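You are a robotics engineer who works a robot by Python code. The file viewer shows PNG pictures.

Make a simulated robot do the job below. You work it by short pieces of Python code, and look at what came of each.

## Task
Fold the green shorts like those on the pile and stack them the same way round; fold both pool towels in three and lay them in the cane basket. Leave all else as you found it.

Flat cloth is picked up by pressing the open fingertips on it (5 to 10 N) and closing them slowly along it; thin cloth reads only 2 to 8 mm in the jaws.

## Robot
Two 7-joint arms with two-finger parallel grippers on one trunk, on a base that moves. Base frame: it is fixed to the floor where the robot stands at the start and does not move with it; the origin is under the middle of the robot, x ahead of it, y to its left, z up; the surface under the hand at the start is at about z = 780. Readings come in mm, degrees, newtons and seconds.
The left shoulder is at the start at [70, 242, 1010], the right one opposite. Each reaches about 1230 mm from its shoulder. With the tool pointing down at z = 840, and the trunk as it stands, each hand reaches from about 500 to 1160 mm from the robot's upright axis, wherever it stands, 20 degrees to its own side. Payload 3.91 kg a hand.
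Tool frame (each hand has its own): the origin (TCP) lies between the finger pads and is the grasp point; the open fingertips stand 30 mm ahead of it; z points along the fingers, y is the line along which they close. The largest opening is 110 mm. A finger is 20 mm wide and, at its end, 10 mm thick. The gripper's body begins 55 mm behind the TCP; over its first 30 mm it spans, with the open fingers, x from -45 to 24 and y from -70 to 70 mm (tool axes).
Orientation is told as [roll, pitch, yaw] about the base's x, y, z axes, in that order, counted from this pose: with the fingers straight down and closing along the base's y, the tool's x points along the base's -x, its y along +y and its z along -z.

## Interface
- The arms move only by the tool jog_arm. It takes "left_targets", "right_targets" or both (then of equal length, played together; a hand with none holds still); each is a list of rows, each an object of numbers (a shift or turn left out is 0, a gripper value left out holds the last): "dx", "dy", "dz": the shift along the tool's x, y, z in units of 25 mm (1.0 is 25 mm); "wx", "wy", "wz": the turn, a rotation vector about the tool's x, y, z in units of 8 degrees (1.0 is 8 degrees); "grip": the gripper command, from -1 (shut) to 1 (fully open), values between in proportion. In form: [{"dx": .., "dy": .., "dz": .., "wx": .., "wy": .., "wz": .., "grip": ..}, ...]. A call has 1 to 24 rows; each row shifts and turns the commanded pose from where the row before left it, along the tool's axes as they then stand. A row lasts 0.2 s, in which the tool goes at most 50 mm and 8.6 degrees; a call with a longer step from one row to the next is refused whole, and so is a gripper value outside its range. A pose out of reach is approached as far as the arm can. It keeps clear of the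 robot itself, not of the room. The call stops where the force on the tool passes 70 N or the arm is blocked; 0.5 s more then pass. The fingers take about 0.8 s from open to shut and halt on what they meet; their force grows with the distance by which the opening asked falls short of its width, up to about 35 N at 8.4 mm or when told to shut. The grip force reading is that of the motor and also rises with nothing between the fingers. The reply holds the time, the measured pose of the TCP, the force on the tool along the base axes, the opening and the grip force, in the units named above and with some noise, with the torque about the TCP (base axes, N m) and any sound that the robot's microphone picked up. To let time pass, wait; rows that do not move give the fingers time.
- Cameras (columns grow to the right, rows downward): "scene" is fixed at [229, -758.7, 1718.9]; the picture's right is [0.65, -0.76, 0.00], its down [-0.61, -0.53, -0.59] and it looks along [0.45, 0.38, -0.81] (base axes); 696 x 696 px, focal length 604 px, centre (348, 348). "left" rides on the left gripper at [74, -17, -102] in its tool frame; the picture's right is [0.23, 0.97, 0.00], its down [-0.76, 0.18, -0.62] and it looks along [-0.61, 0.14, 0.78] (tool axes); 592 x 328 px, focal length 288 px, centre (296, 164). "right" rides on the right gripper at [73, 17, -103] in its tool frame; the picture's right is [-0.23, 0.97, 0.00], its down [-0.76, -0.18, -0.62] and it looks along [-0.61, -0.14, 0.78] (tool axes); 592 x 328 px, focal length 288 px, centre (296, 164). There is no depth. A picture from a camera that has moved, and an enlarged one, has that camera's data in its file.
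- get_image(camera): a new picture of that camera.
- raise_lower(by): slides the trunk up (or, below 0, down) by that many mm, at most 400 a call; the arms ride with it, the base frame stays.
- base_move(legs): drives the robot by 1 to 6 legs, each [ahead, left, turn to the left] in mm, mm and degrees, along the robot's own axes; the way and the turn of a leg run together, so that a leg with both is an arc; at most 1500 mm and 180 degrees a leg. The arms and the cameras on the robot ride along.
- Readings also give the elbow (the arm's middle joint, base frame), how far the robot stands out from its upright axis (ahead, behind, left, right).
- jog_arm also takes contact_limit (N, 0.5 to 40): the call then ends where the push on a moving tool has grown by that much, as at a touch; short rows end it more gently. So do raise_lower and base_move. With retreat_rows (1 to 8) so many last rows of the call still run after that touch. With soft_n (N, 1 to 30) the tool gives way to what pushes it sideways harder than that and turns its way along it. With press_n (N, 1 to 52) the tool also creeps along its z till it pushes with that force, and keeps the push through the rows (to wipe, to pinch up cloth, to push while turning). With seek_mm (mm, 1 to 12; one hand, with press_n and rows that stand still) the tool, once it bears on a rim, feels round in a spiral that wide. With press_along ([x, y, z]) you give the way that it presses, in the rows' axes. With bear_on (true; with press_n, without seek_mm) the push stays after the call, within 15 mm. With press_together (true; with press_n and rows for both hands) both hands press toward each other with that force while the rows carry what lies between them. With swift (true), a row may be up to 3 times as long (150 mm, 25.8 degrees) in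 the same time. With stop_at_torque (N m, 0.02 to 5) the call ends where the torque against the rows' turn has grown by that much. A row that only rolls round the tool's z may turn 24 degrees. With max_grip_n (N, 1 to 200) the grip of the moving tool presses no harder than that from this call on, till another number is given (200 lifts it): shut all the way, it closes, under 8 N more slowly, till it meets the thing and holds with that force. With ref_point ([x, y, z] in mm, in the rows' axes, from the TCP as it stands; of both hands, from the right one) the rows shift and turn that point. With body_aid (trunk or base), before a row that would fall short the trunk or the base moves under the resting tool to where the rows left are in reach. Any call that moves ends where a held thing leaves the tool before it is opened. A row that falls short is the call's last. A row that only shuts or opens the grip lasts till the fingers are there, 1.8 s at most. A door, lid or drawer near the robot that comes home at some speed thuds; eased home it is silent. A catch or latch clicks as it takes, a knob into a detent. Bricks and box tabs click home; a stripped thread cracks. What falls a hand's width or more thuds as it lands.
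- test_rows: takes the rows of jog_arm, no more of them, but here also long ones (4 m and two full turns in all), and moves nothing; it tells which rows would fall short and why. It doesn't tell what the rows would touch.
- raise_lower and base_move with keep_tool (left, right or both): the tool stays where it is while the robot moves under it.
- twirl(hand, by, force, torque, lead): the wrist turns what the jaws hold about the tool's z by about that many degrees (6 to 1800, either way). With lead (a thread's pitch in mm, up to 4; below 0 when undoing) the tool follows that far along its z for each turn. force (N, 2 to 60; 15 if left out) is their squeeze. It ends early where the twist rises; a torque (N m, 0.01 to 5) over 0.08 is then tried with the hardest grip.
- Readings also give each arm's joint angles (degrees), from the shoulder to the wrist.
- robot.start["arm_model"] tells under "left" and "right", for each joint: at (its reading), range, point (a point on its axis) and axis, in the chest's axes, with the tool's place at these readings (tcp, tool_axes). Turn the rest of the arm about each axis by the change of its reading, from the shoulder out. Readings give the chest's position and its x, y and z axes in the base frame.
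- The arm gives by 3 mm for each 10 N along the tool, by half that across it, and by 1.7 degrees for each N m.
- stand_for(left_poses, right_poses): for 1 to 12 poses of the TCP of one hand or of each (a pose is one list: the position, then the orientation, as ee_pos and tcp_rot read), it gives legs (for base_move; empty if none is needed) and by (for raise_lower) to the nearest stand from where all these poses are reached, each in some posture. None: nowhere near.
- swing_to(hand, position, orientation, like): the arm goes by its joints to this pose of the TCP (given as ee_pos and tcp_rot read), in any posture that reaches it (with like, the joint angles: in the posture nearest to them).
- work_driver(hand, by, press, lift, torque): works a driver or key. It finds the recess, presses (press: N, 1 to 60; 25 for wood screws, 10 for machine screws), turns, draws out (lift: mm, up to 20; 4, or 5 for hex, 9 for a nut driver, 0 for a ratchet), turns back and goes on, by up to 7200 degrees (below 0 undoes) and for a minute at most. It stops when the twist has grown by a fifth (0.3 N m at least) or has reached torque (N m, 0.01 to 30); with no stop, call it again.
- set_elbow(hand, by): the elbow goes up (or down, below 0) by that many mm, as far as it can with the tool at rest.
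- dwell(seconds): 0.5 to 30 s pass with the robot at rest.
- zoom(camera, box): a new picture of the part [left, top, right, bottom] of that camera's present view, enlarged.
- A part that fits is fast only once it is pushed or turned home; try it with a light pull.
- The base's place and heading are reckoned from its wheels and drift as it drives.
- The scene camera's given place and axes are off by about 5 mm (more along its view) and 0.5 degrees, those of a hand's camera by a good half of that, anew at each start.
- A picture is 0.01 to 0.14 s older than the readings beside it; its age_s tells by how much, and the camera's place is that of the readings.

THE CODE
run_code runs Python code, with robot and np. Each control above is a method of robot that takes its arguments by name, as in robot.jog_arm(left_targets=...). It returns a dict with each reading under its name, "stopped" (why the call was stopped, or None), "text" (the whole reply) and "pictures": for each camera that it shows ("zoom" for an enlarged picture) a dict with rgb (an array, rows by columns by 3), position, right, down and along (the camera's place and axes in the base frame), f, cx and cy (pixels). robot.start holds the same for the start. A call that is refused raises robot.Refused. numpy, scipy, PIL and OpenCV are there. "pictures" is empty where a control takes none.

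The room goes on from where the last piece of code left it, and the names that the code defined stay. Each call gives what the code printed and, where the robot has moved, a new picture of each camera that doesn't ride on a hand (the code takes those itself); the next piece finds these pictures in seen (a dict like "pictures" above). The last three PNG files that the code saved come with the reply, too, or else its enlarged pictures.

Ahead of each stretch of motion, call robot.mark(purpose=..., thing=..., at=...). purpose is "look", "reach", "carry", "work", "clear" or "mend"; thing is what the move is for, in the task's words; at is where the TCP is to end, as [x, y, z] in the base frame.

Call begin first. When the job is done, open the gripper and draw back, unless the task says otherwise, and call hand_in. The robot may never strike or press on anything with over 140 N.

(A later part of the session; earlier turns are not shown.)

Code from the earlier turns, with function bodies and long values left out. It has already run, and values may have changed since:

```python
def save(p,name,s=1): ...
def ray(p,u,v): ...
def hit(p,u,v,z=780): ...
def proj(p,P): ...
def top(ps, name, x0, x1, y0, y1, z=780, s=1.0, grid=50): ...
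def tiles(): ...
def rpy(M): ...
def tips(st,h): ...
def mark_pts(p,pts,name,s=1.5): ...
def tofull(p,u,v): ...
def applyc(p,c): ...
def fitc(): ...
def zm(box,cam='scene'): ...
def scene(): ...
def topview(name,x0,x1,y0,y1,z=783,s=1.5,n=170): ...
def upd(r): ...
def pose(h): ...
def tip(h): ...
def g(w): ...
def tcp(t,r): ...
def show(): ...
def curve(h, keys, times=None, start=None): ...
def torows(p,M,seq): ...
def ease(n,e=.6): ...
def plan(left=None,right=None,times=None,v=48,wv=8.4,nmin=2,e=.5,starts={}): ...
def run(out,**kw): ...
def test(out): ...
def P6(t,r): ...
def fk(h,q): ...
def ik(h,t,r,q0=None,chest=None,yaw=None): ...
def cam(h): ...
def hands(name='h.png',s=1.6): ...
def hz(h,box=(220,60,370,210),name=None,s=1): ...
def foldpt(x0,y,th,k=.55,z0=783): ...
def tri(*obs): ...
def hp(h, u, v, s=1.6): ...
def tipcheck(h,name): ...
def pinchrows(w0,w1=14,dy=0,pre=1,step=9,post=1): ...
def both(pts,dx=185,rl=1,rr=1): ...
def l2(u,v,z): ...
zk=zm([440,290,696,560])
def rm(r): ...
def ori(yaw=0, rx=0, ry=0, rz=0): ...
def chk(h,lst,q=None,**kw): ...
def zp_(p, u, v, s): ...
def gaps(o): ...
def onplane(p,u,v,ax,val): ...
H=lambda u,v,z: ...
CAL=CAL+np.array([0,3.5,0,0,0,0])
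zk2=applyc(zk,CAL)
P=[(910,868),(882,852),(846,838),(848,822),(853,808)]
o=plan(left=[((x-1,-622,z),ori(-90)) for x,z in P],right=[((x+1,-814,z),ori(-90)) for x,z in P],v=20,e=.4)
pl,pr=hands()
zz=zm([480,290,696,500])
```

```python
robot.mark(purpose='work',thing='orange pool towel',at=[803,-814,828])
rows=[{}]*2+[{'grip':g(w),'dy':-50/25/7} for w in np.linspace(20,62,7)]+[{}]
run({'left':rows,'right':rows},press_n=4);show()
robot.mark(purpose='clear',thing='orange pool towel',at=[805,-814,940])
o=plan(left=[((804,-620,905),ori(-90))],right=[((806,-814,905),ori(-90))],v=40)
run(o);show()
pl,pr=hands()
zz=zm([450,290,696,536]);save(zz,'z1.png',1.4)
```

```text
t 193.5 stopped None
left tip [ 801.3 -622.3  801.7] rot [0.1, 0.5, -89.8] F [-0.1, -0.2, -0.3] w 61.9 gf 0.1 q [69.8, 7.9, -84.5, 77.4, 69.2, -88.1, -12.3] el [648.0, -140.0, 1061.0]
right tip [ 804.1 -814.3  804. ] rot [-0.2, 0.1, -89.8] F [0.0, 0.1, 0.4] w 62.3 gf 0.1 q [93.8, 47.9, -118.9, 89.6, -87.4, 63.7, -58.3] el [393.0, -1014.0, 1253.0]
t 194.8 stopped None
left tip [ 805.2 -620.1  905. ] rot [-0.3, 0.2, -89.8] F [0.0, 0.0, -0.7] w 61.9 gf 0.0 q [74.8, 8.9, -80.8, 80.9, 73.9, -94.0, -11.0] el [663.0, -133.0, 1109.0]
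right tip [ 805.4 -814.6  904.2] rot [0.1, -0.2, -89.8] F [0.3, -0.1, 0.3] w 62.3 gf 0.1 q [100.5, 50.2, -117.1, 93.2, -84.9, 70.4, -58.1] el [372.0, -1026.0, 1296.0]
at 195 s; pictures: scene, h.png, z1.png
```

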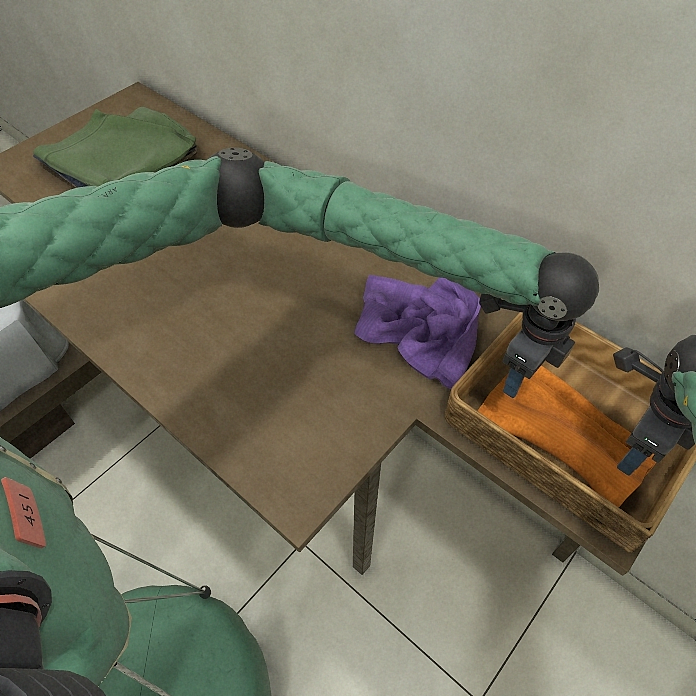

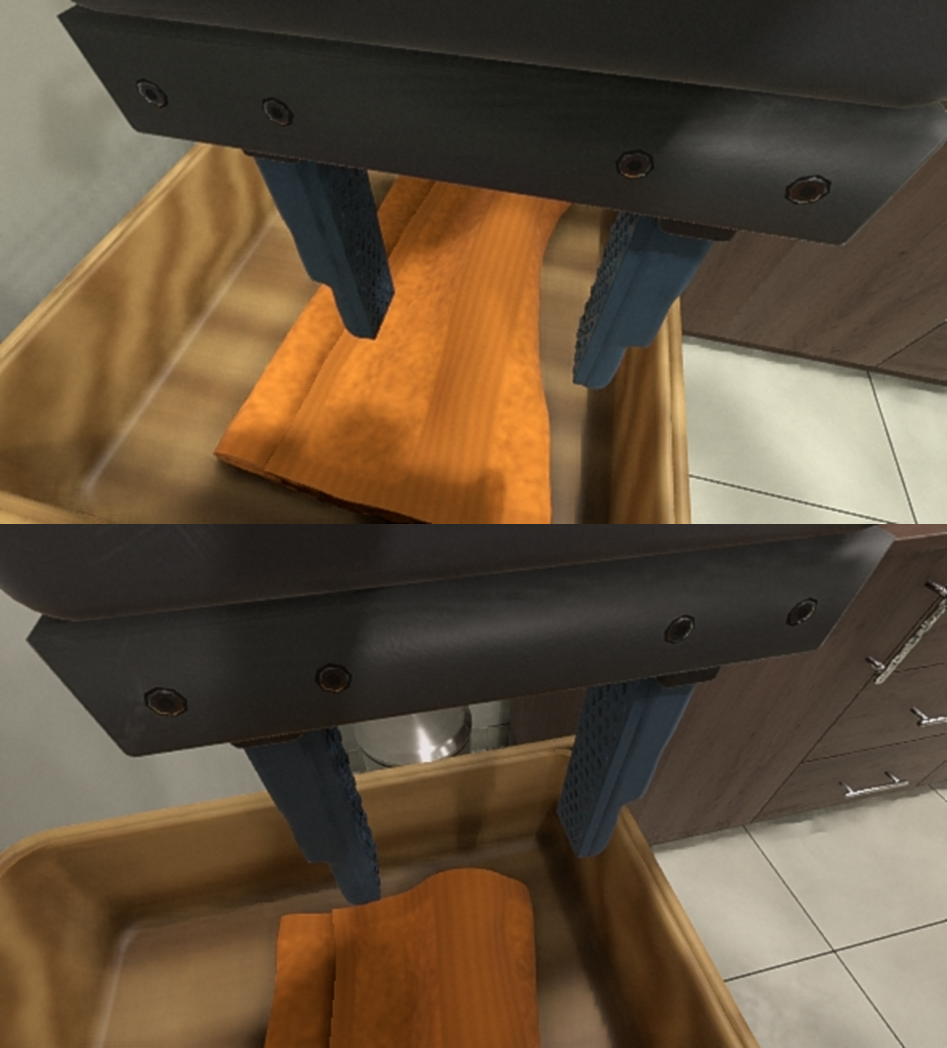

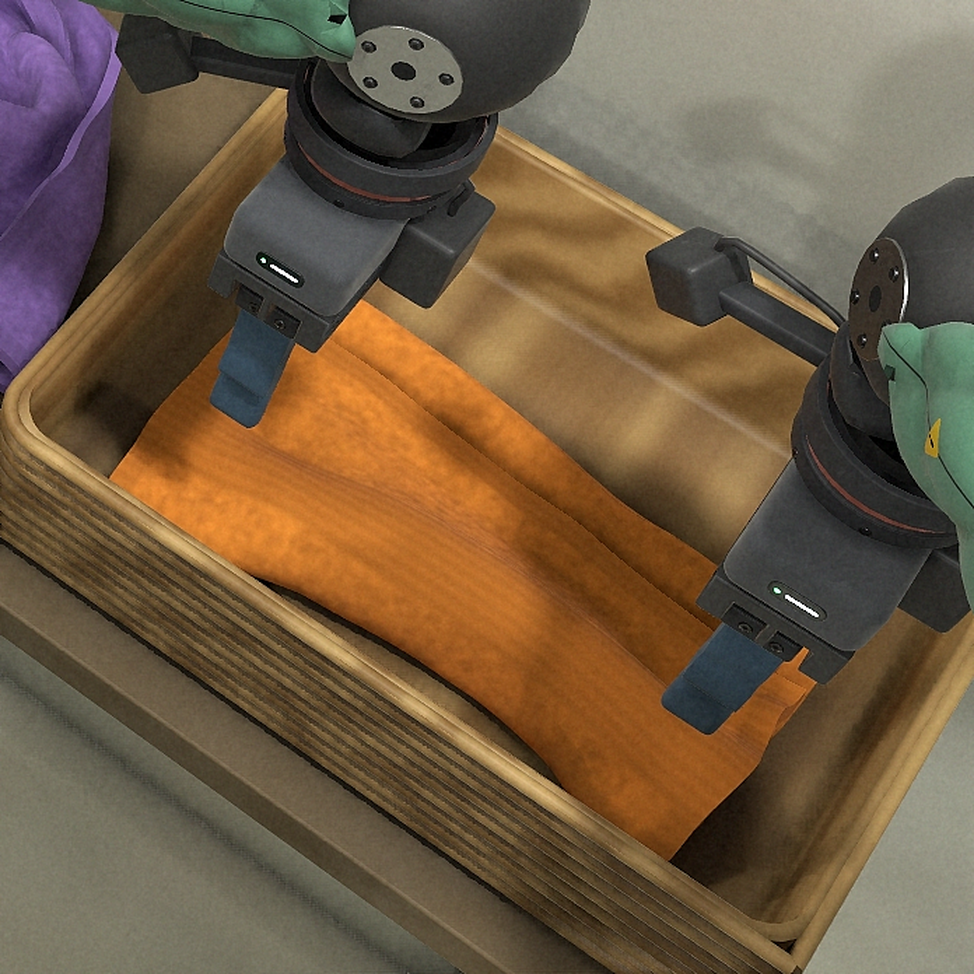

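```python
top([scene(),zz],'top.png',700,1020,-920,-520,z=805,s=2.6,grid=20)
top([pl],'tl.png',700,1020,-920,-520,z=805,s=2.2,grid=20)
```

```text
at 195 s; pictures: top.png, tl.png
```

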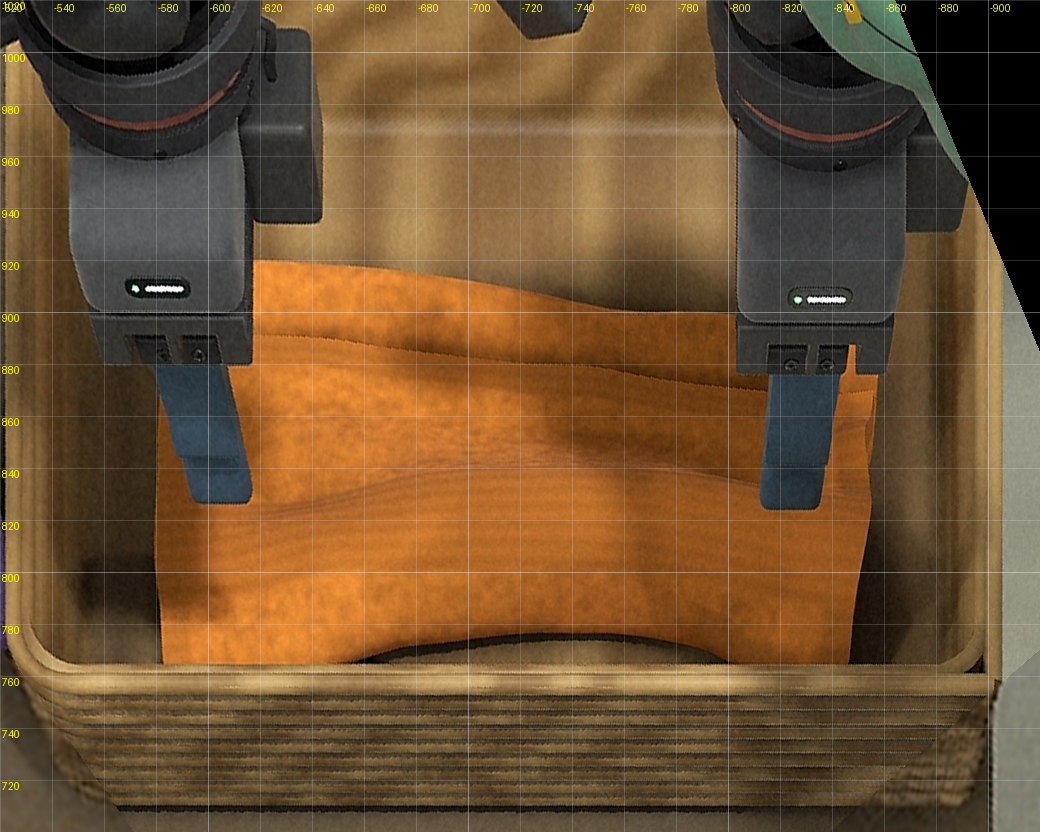

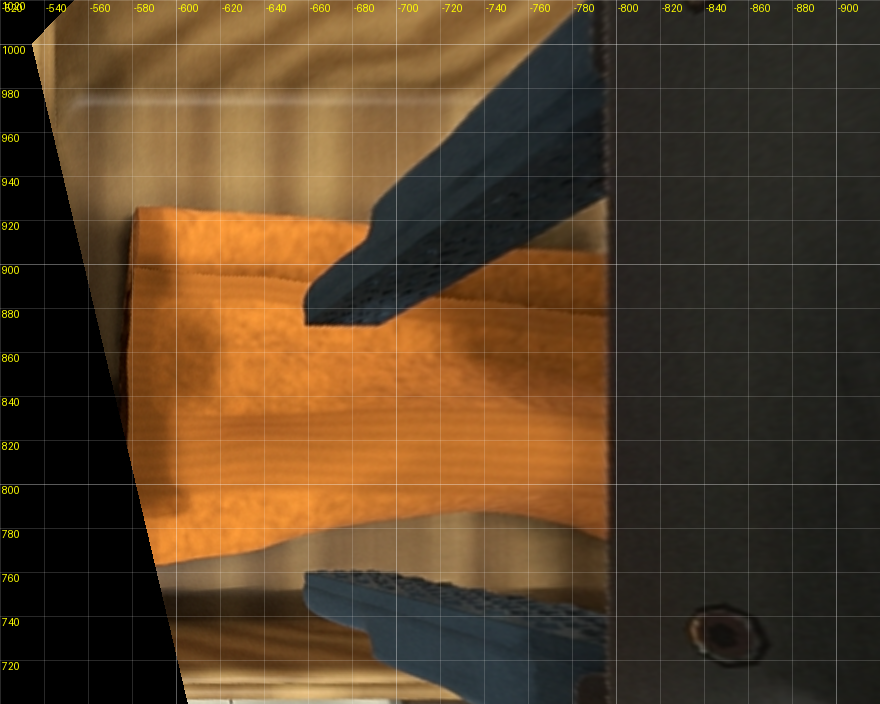

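```python
robot.mark(purpose='work',thing='orange pool towel',at=[845,-738,832])
o=plan(left=[((790,-480,985),ori(-90,-12),50),((700,-10,1020),ori(-90,-55),46)],right=[((820,-790,890),ori(-90),72),((846,-738,822),ori(-90),72)],times=[.32,1],v=50,e=.4)
test(o);run(o)
rows=[{}]*7+[{'grip':g(w)} for w in np.linspace(79,108,5)]+[{}]
run({'right':rows},press_n=4);show()
robot.mark(purpose='reach',thing='purple pool towel',at=[908,-275,850])
```

```text
18 rows: every row is in reach
t 207.9 stopped None
left tip [ 701.1   -8.5 1015.8] rot [0.0, -55.4, -90.4] F [0.1, 0.3, -0.5] w 46.1 gf 0.0 q [36.9, 88.0, -46.8, 114.7, 138.1, -56.7, -76.5] el [268.0, 425.0, 1223.0]
right tip [ 846.4 -737.6  800.4] rot [-0.4, 0.1, -90.2] F [-0.5, 0.2, 3.4] w 108.4 gf 0.5 q [91.7, 40.2, -117.0, 84.9, -86.0, 64.2, -55.0] el [448.0, -966.0, 1241.0]
at 208 s; pictures: scene
```

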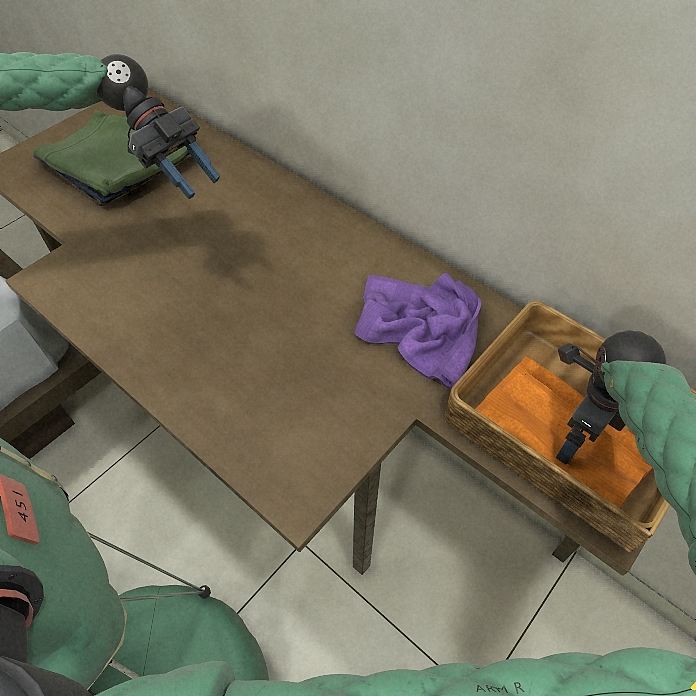

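```python
zp3=zm([345,255,495,405])
P1=hit(zp3,167/1.5,102/1.5,785.5);a=hit(zp3,137/1.5,215/1.5,785.5);b=hit(zp3,330/1.5,128/1.5,785.5)
e1=(a-P1)/np.linalg.norm(a-P1);e2=(b-P1)/np.linalg.norm(b-P1);print(P1,e1,e2)
psi=np.degrees(np.arctan2(e2[0],-e2[1]));T=P1+17*e1+39*e2;print(psi,T)
robot.mark(purpose='reach',thing='purple pool towel',at=[round(T[0]),round(T[1]),850])
o=plan(right=[((850,-725,900),ori(-84),54),((880,-560,945),ori(-45),54),((T[0],T[1]-15,890),ori(psi-12),54),((T[0],T[1],820),ori(psi),54)],v=48,e=.4)
test(o);run(o);show()
pl,pr=hands()
top([pr],'tr.png',820,1000,-360,-180,z=785.5,s=4,grid=10)
zz=zm([450,290,696,536]);save(zz,'z1.png',1.4)
```

```text
[ 910.52624386 -218.85465417  785.5       ] [-8.77011298e-01 -4.80469752e-01 -2.46781224e-15] [ 4.80540202e-01 -8.76972699e-01 -2.29323990e-15]
28.720689415250046 [ 914.35811967 -261.22457521  785.5       ]
20 rows: every row is in reach
t 212.9 stopped None
left tip [ 701.5   -8.4 1015.2] rot [0.0, -55.4, -90.4] F [-0.1, 0.2, -0.6] w 46.1 gf 0.0 q [37.0, 87.9, -46.7, 115.1, 137.6, -56.5, -75.8] el [268.0, 425.0, 1223.0]
right tip [ 915.8 -261.   817.9] rot [-0.1, -0.4, 28.3] F [0.0, -0.2, 0.3] w 53.6 gf 0.1 q [86.4, 1.0, -108.1, 65.2, -86.2, 71.2, -152.7] el [604.0, -637.0, 1199.0]
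at 213 s; pictures: scene, h.png, tr.png, z1.png
```

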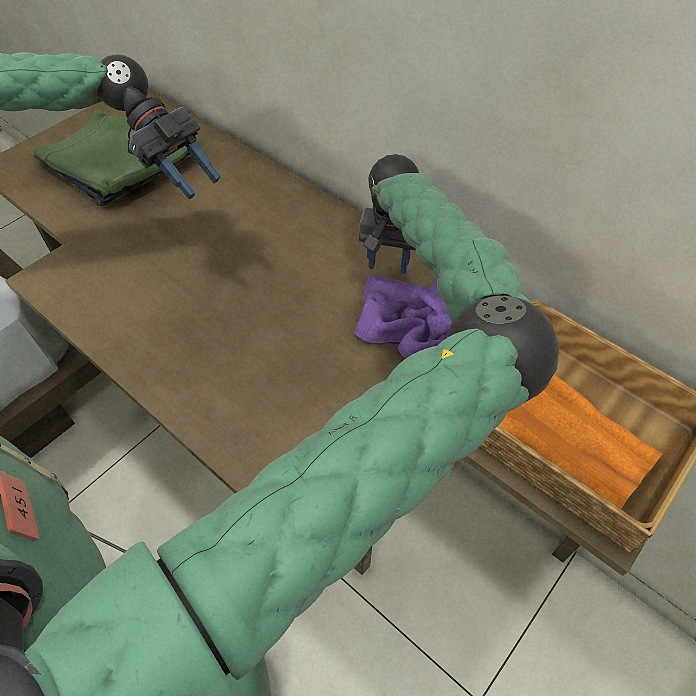

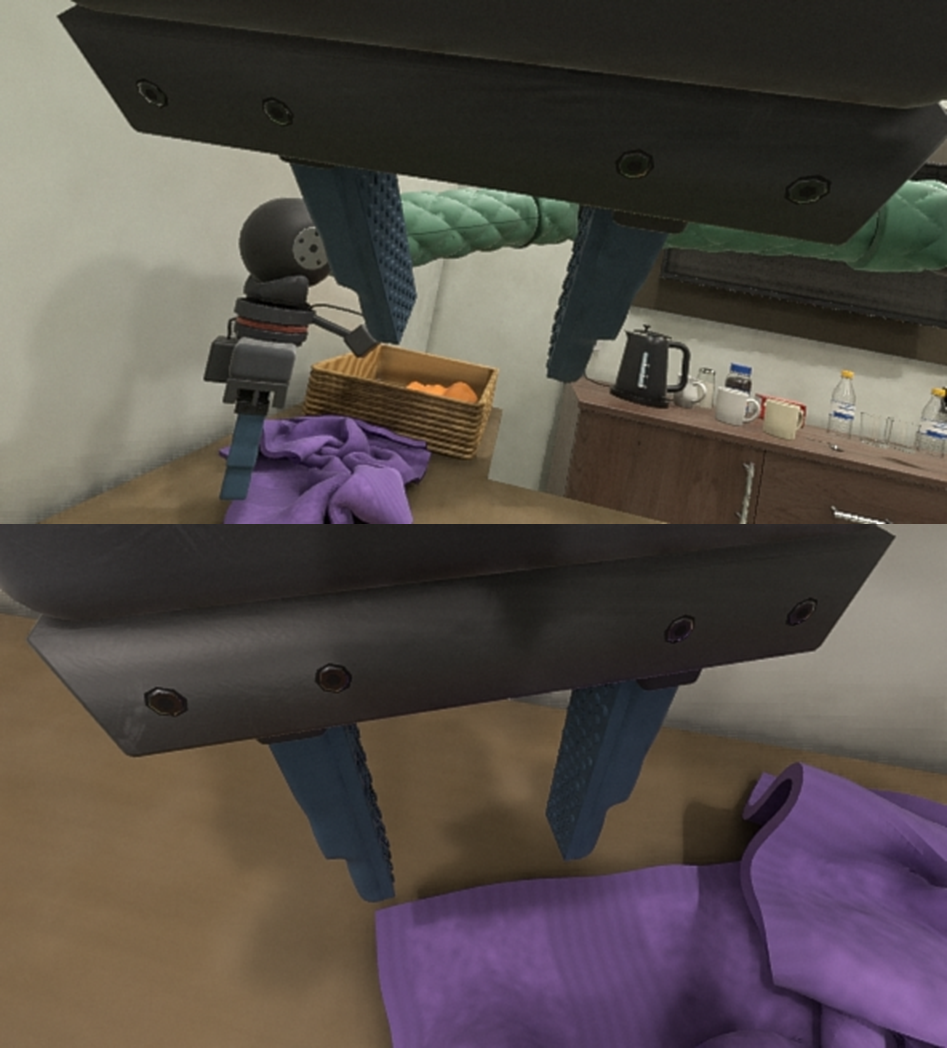

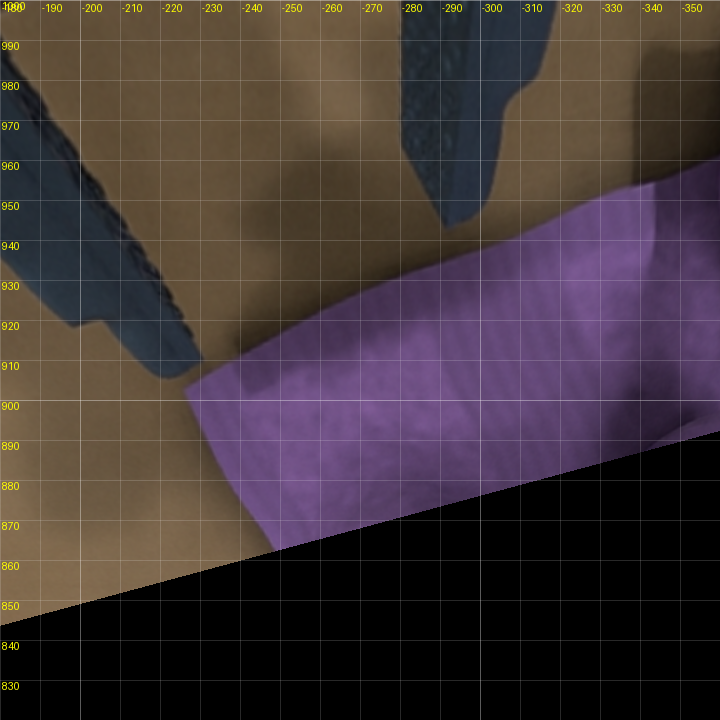

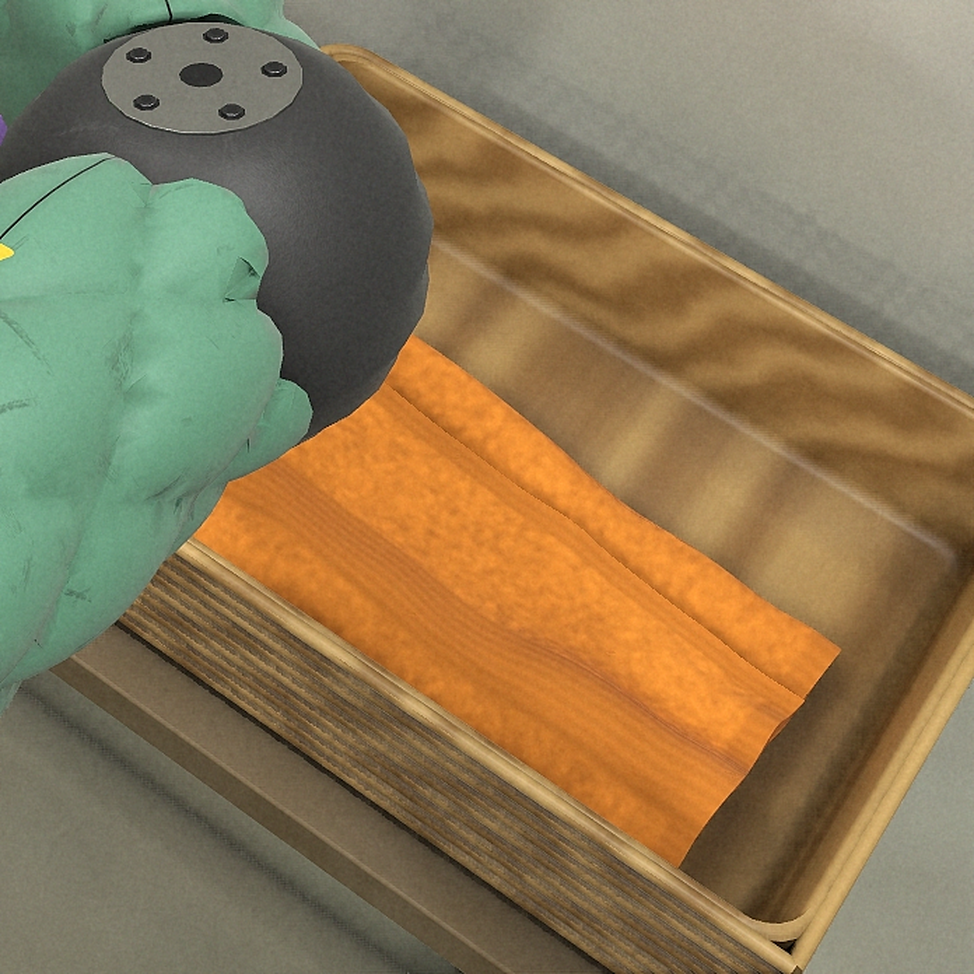

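```python
T=np.array([903,-226,0])+17*e1+40*e2
robot.mark(purpose='reach',thing='purple pool towel',at=[round(T[0]),round(T[1]),814])
o=plan(right=[((T[0],T[1],798),ori(psi),54)],nmin=2,v=20);o['right']+=[{}]*6+pinchrows(54,16,dy=-20,pre=1,step=7.6,post=2)
run(o,press_n=7);show()
pz=hz('right',(200,20,420,190),s=2)
```

```text
t 221.3 stopped None
left tip [ 701.2   -8.5 1015.5] rot [0.0, -55.4, -90.4] F [0.0, 0.2, -0.5] w 46.1 gf 0.0 q [37.1, 87.8, -46.7, 115.0, 137.6, -56.6, -75.8] el [268.0, 424.0, 1222.0]
right tip [ 916.7 -286.1  783.6] rot [-0.2, -0.1, 28.9] F [-0.1, 0.2, 7.0] w 7.2 gf 5.3 q [84.3, 2.3, -109.0, 64.6, -87.4, 69.7, -154.7] el [601.0, -649.0, 1179.0]
at 221 s; pictures: scene, hz_right.png
```

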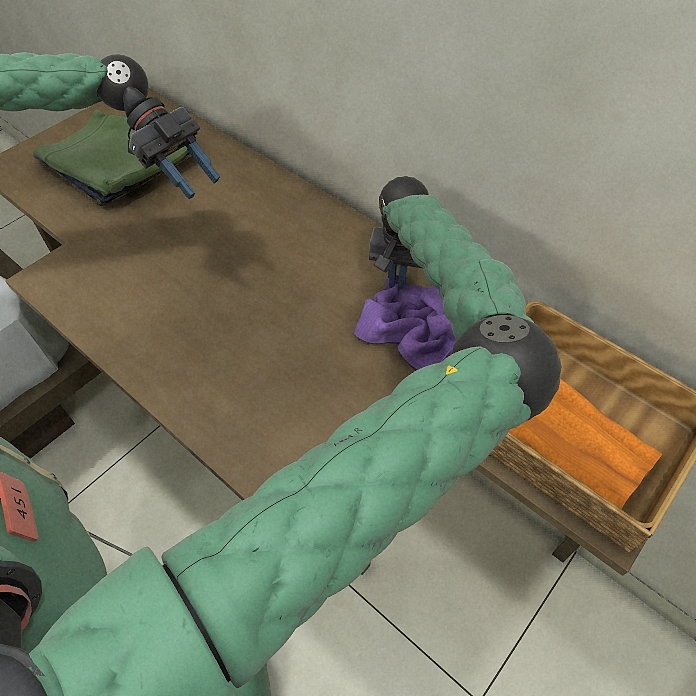

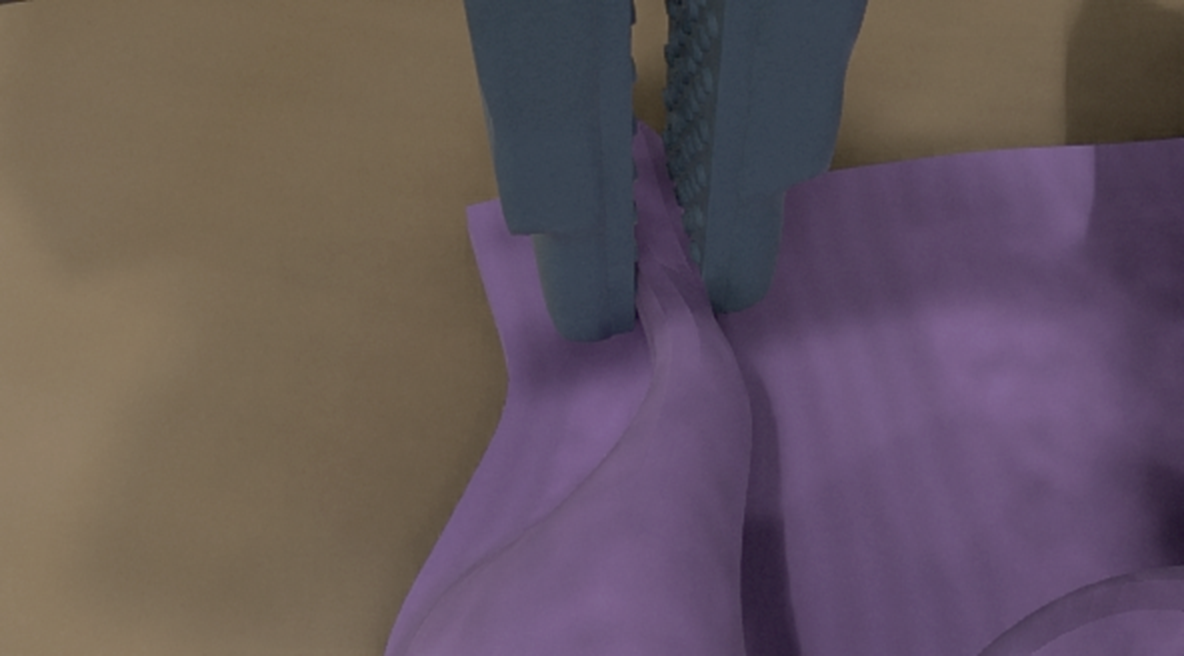

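```python
robot.mark(purpose='work',thing='purple pool towel',at=[700,-290,1235])
o=plan(right=[((900,-275,870),ori(psi-15),0),((800,-270,1060),ori(-40),0),((700,-285,1205),ori(-90),0)],v=42,e=.7)
o['right']=[{'grip':-1.0}]+o['right']
test(o);run(o);show()
pl,pr=hands()
zz=zm([170,100,470,450]);save(zz,'z1.png',1.5)
```

```text
21 rows: every row is in reach
t 225.9 stopped None
left tip [ 701.2   -8.7 1015.5] rot [0.0, -55.4, -90.4] F [-0.2, 0.4, -0.6] w 46.1 gf 0.0 q [37.0, 87.8, -46.7, 114.8, 137.6, -56.6, -75.9] el [269.0, 424.0, 1222.0]
right tip [ 700.2 -286.7 1202.1] rot [-0.1, 0.3, -89.9] F [0.0, 0.0, -0.4] w 6.5 gf 4.5 q [117.6, 15.5, -101.0, 102.5, -64.8, 81.2, -16.1] el [519.0, -760.0, 1484.0]
at 228 s; pictures: scene, h.png, z1.png
```

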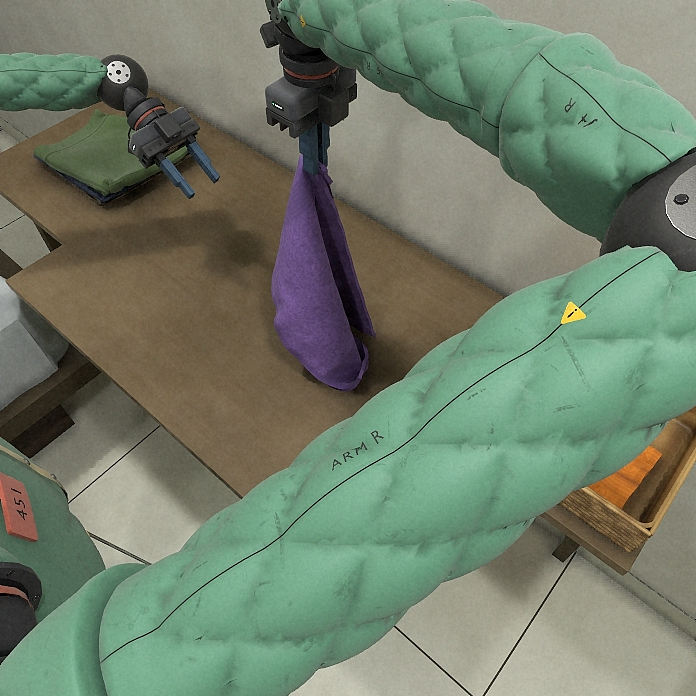

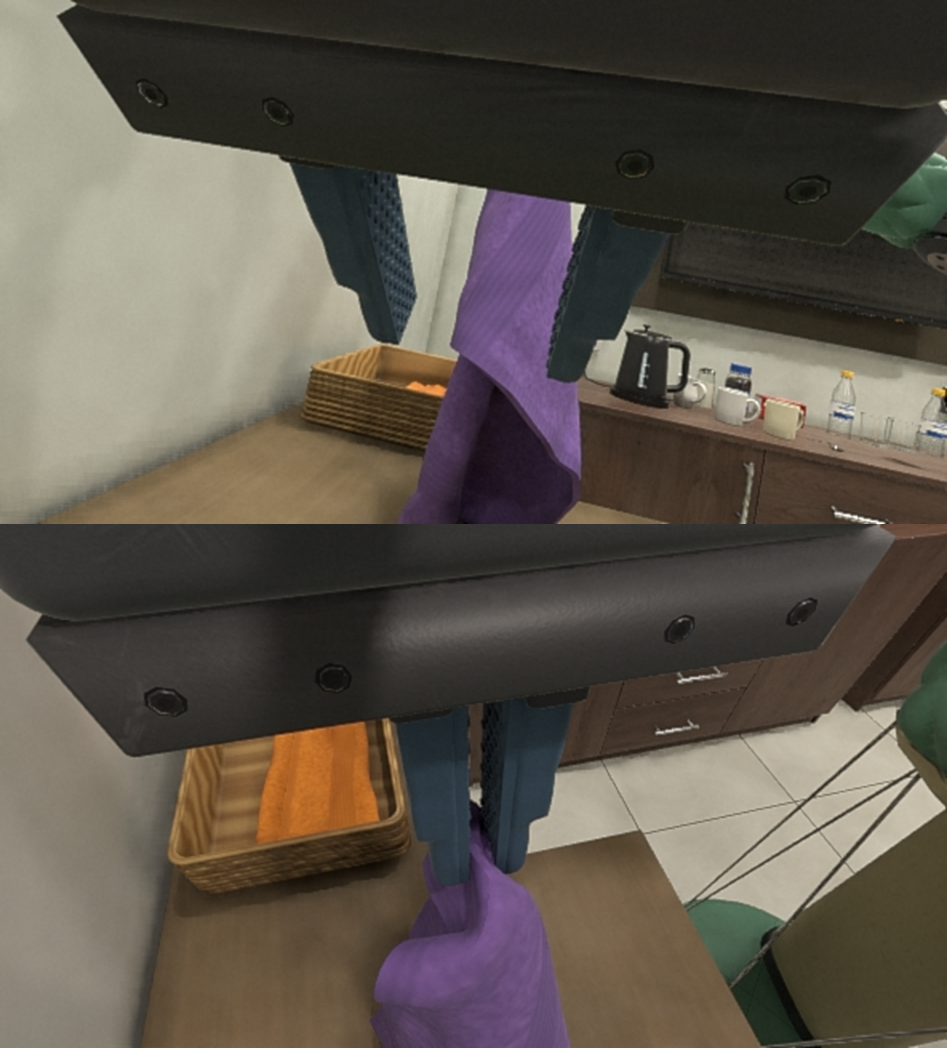

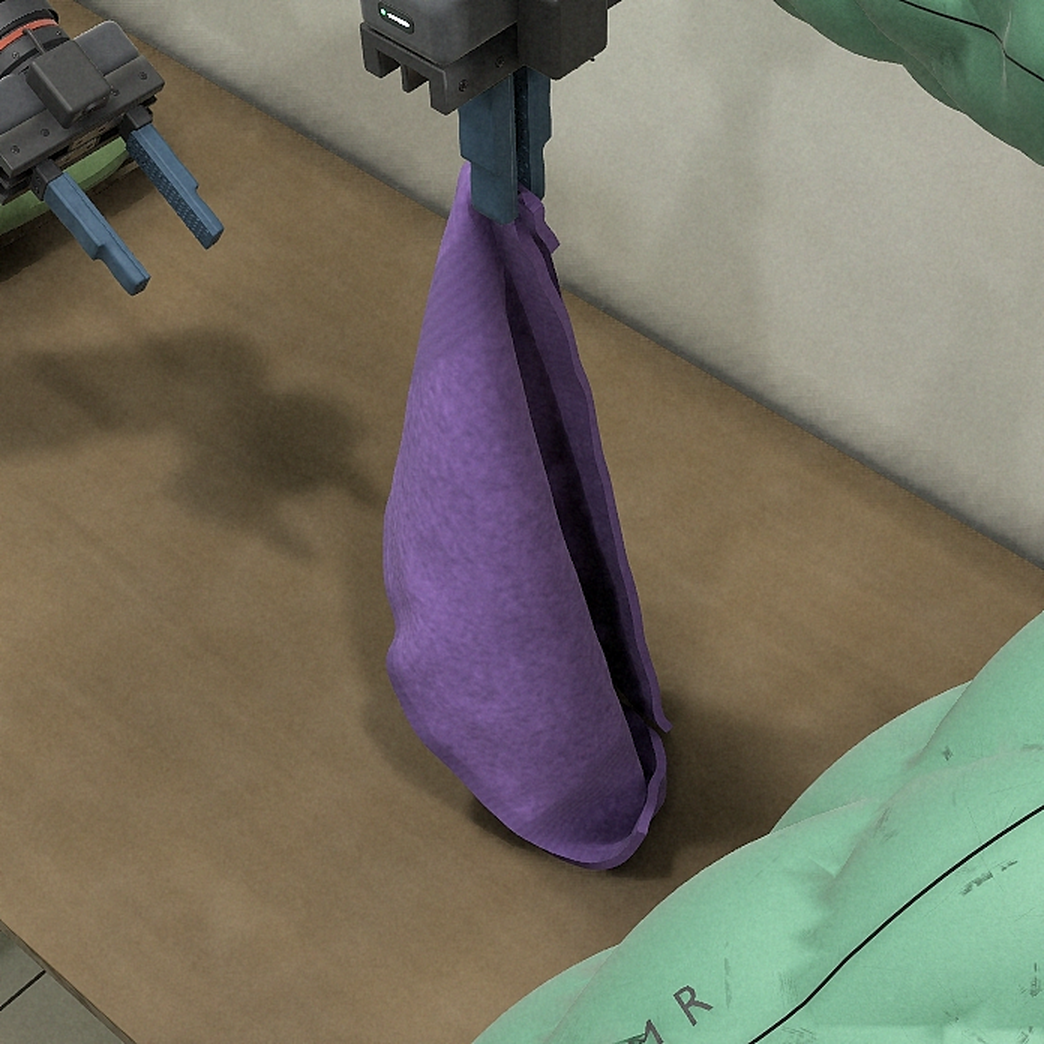

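```python
pzl=hz('left',(190,0,400,215),s=2.4)
pzr=hz('right',(220,0,400,130),s=2)
save(zm([295,140,385,340]),'z1.png',1.5)
```

```text
at 229 s; pictures: hz_left.png, hz_right.png, z1.png
```

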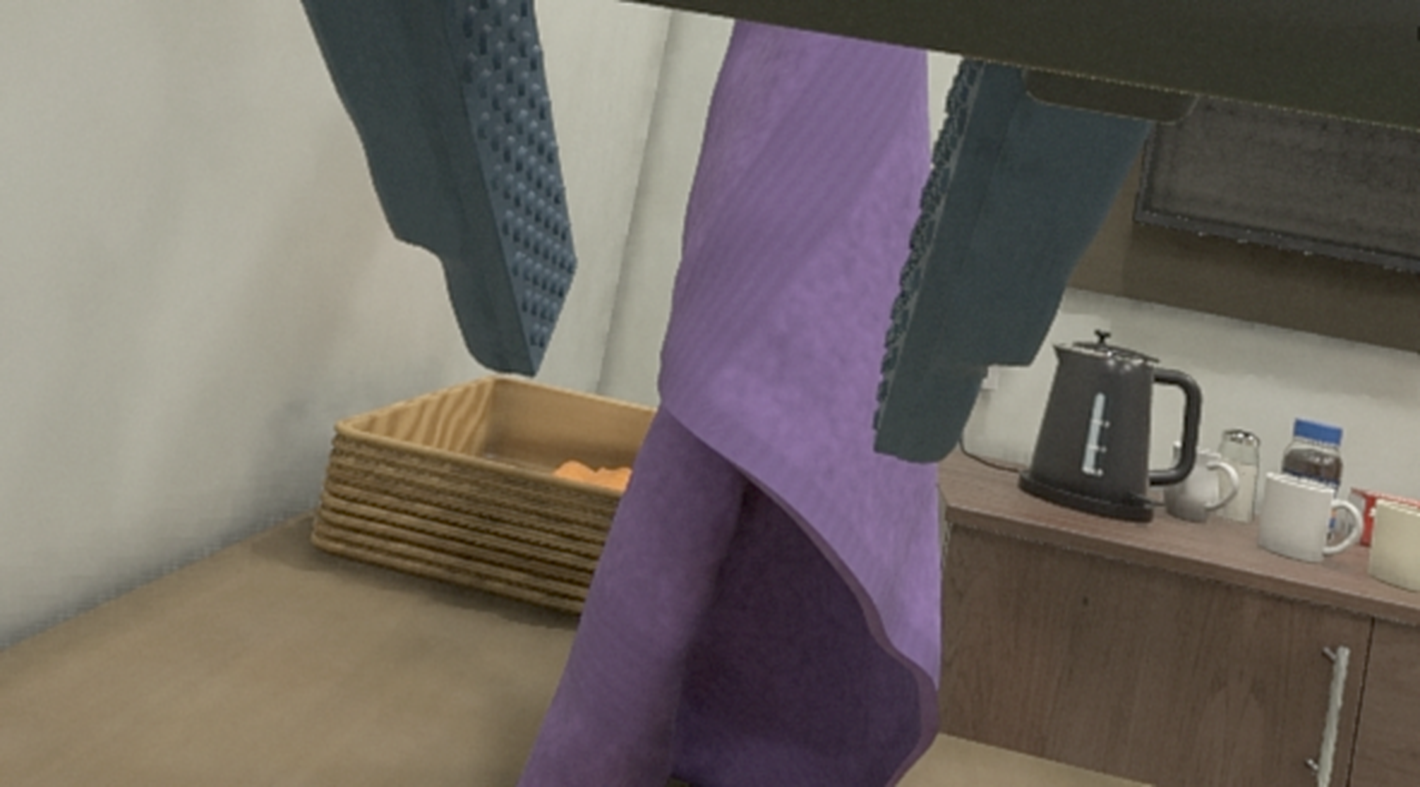

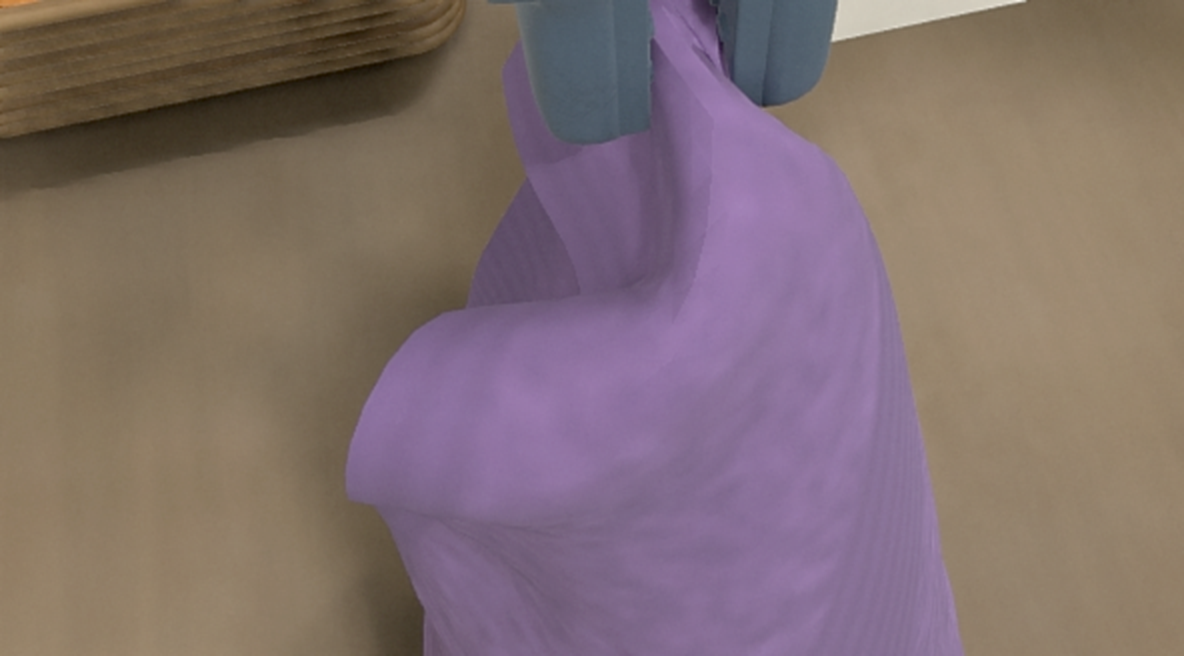

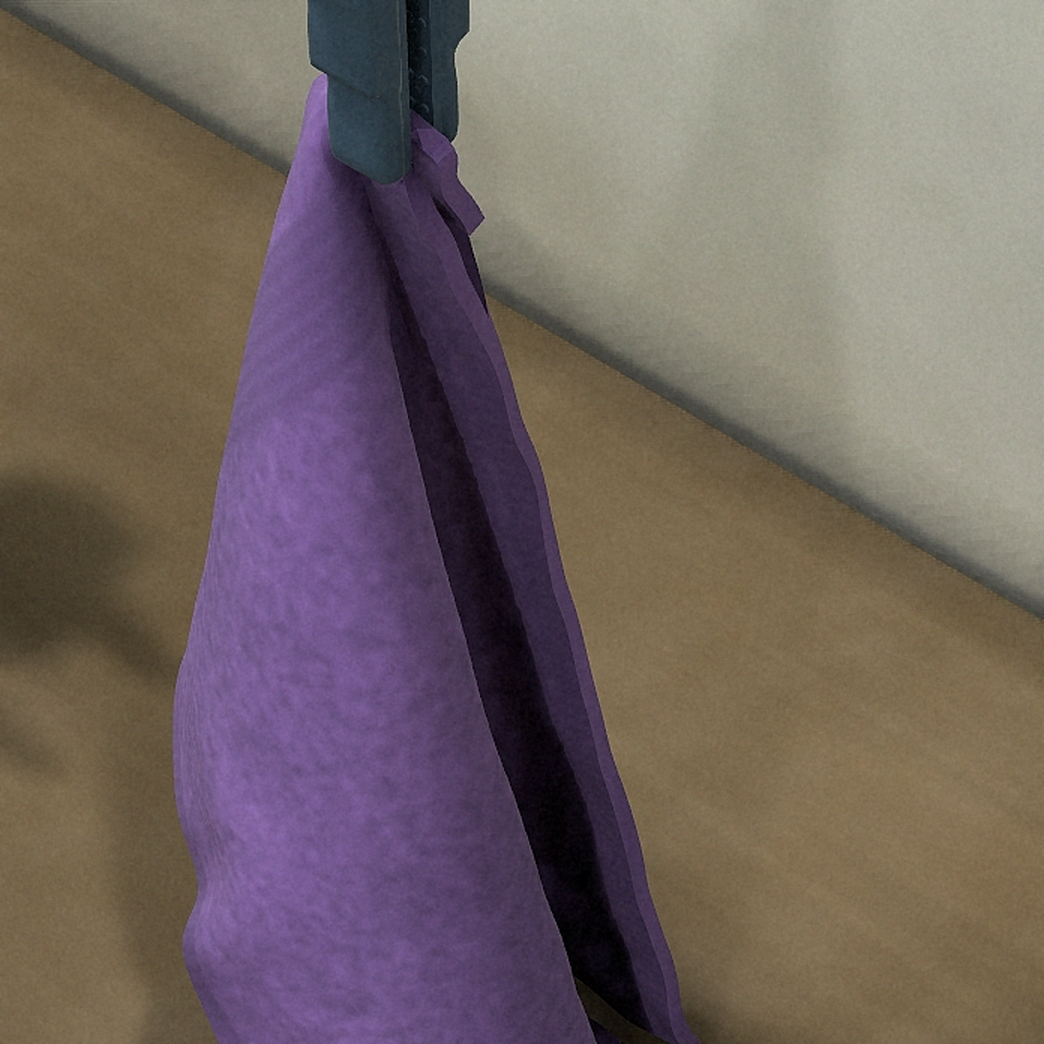

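```python
robot.mark(purpose='work',thing='purple pool towel',at=[690,-285,1275])
o=plan(right=[((690,-285,1245),ori(20),0)],wv=7,e=.8)
test(o);run(o);show()
pl,pr=hands()
pzl=hz('left',(190,20,400,215),s=2.4)
zz=zm([200,60,460,420]);save(zz,'z1.png',1.5)
```

```text
23 rows: every row is in reach
t 233.6 stopped None
left tip [ 701.5   -8.5 1015.4] rot [0.0, -55.4, -90.4] F [-0.2, 0.2, -0.7] w 46.1 gf 0.0 q [37.1, 87.8, -46.7, 114.9, 137.6, -56.7, -75.9] el [268.0, 424.0, 1221.0]
right tip [ 690.6 -284.  1245. ] rot [-0.3, -0.1, 20.0] F [-0.1, 0.0, -0.4] w 6.5 gf 3.8 q [109.4, 16.0, -86.9, 101.8, -70.7, 94.1, -121.6] el [544.0, -768.0, 1422.0]
at 234 s; pictures: scene, h.png, hz_left.png, z1.png
```

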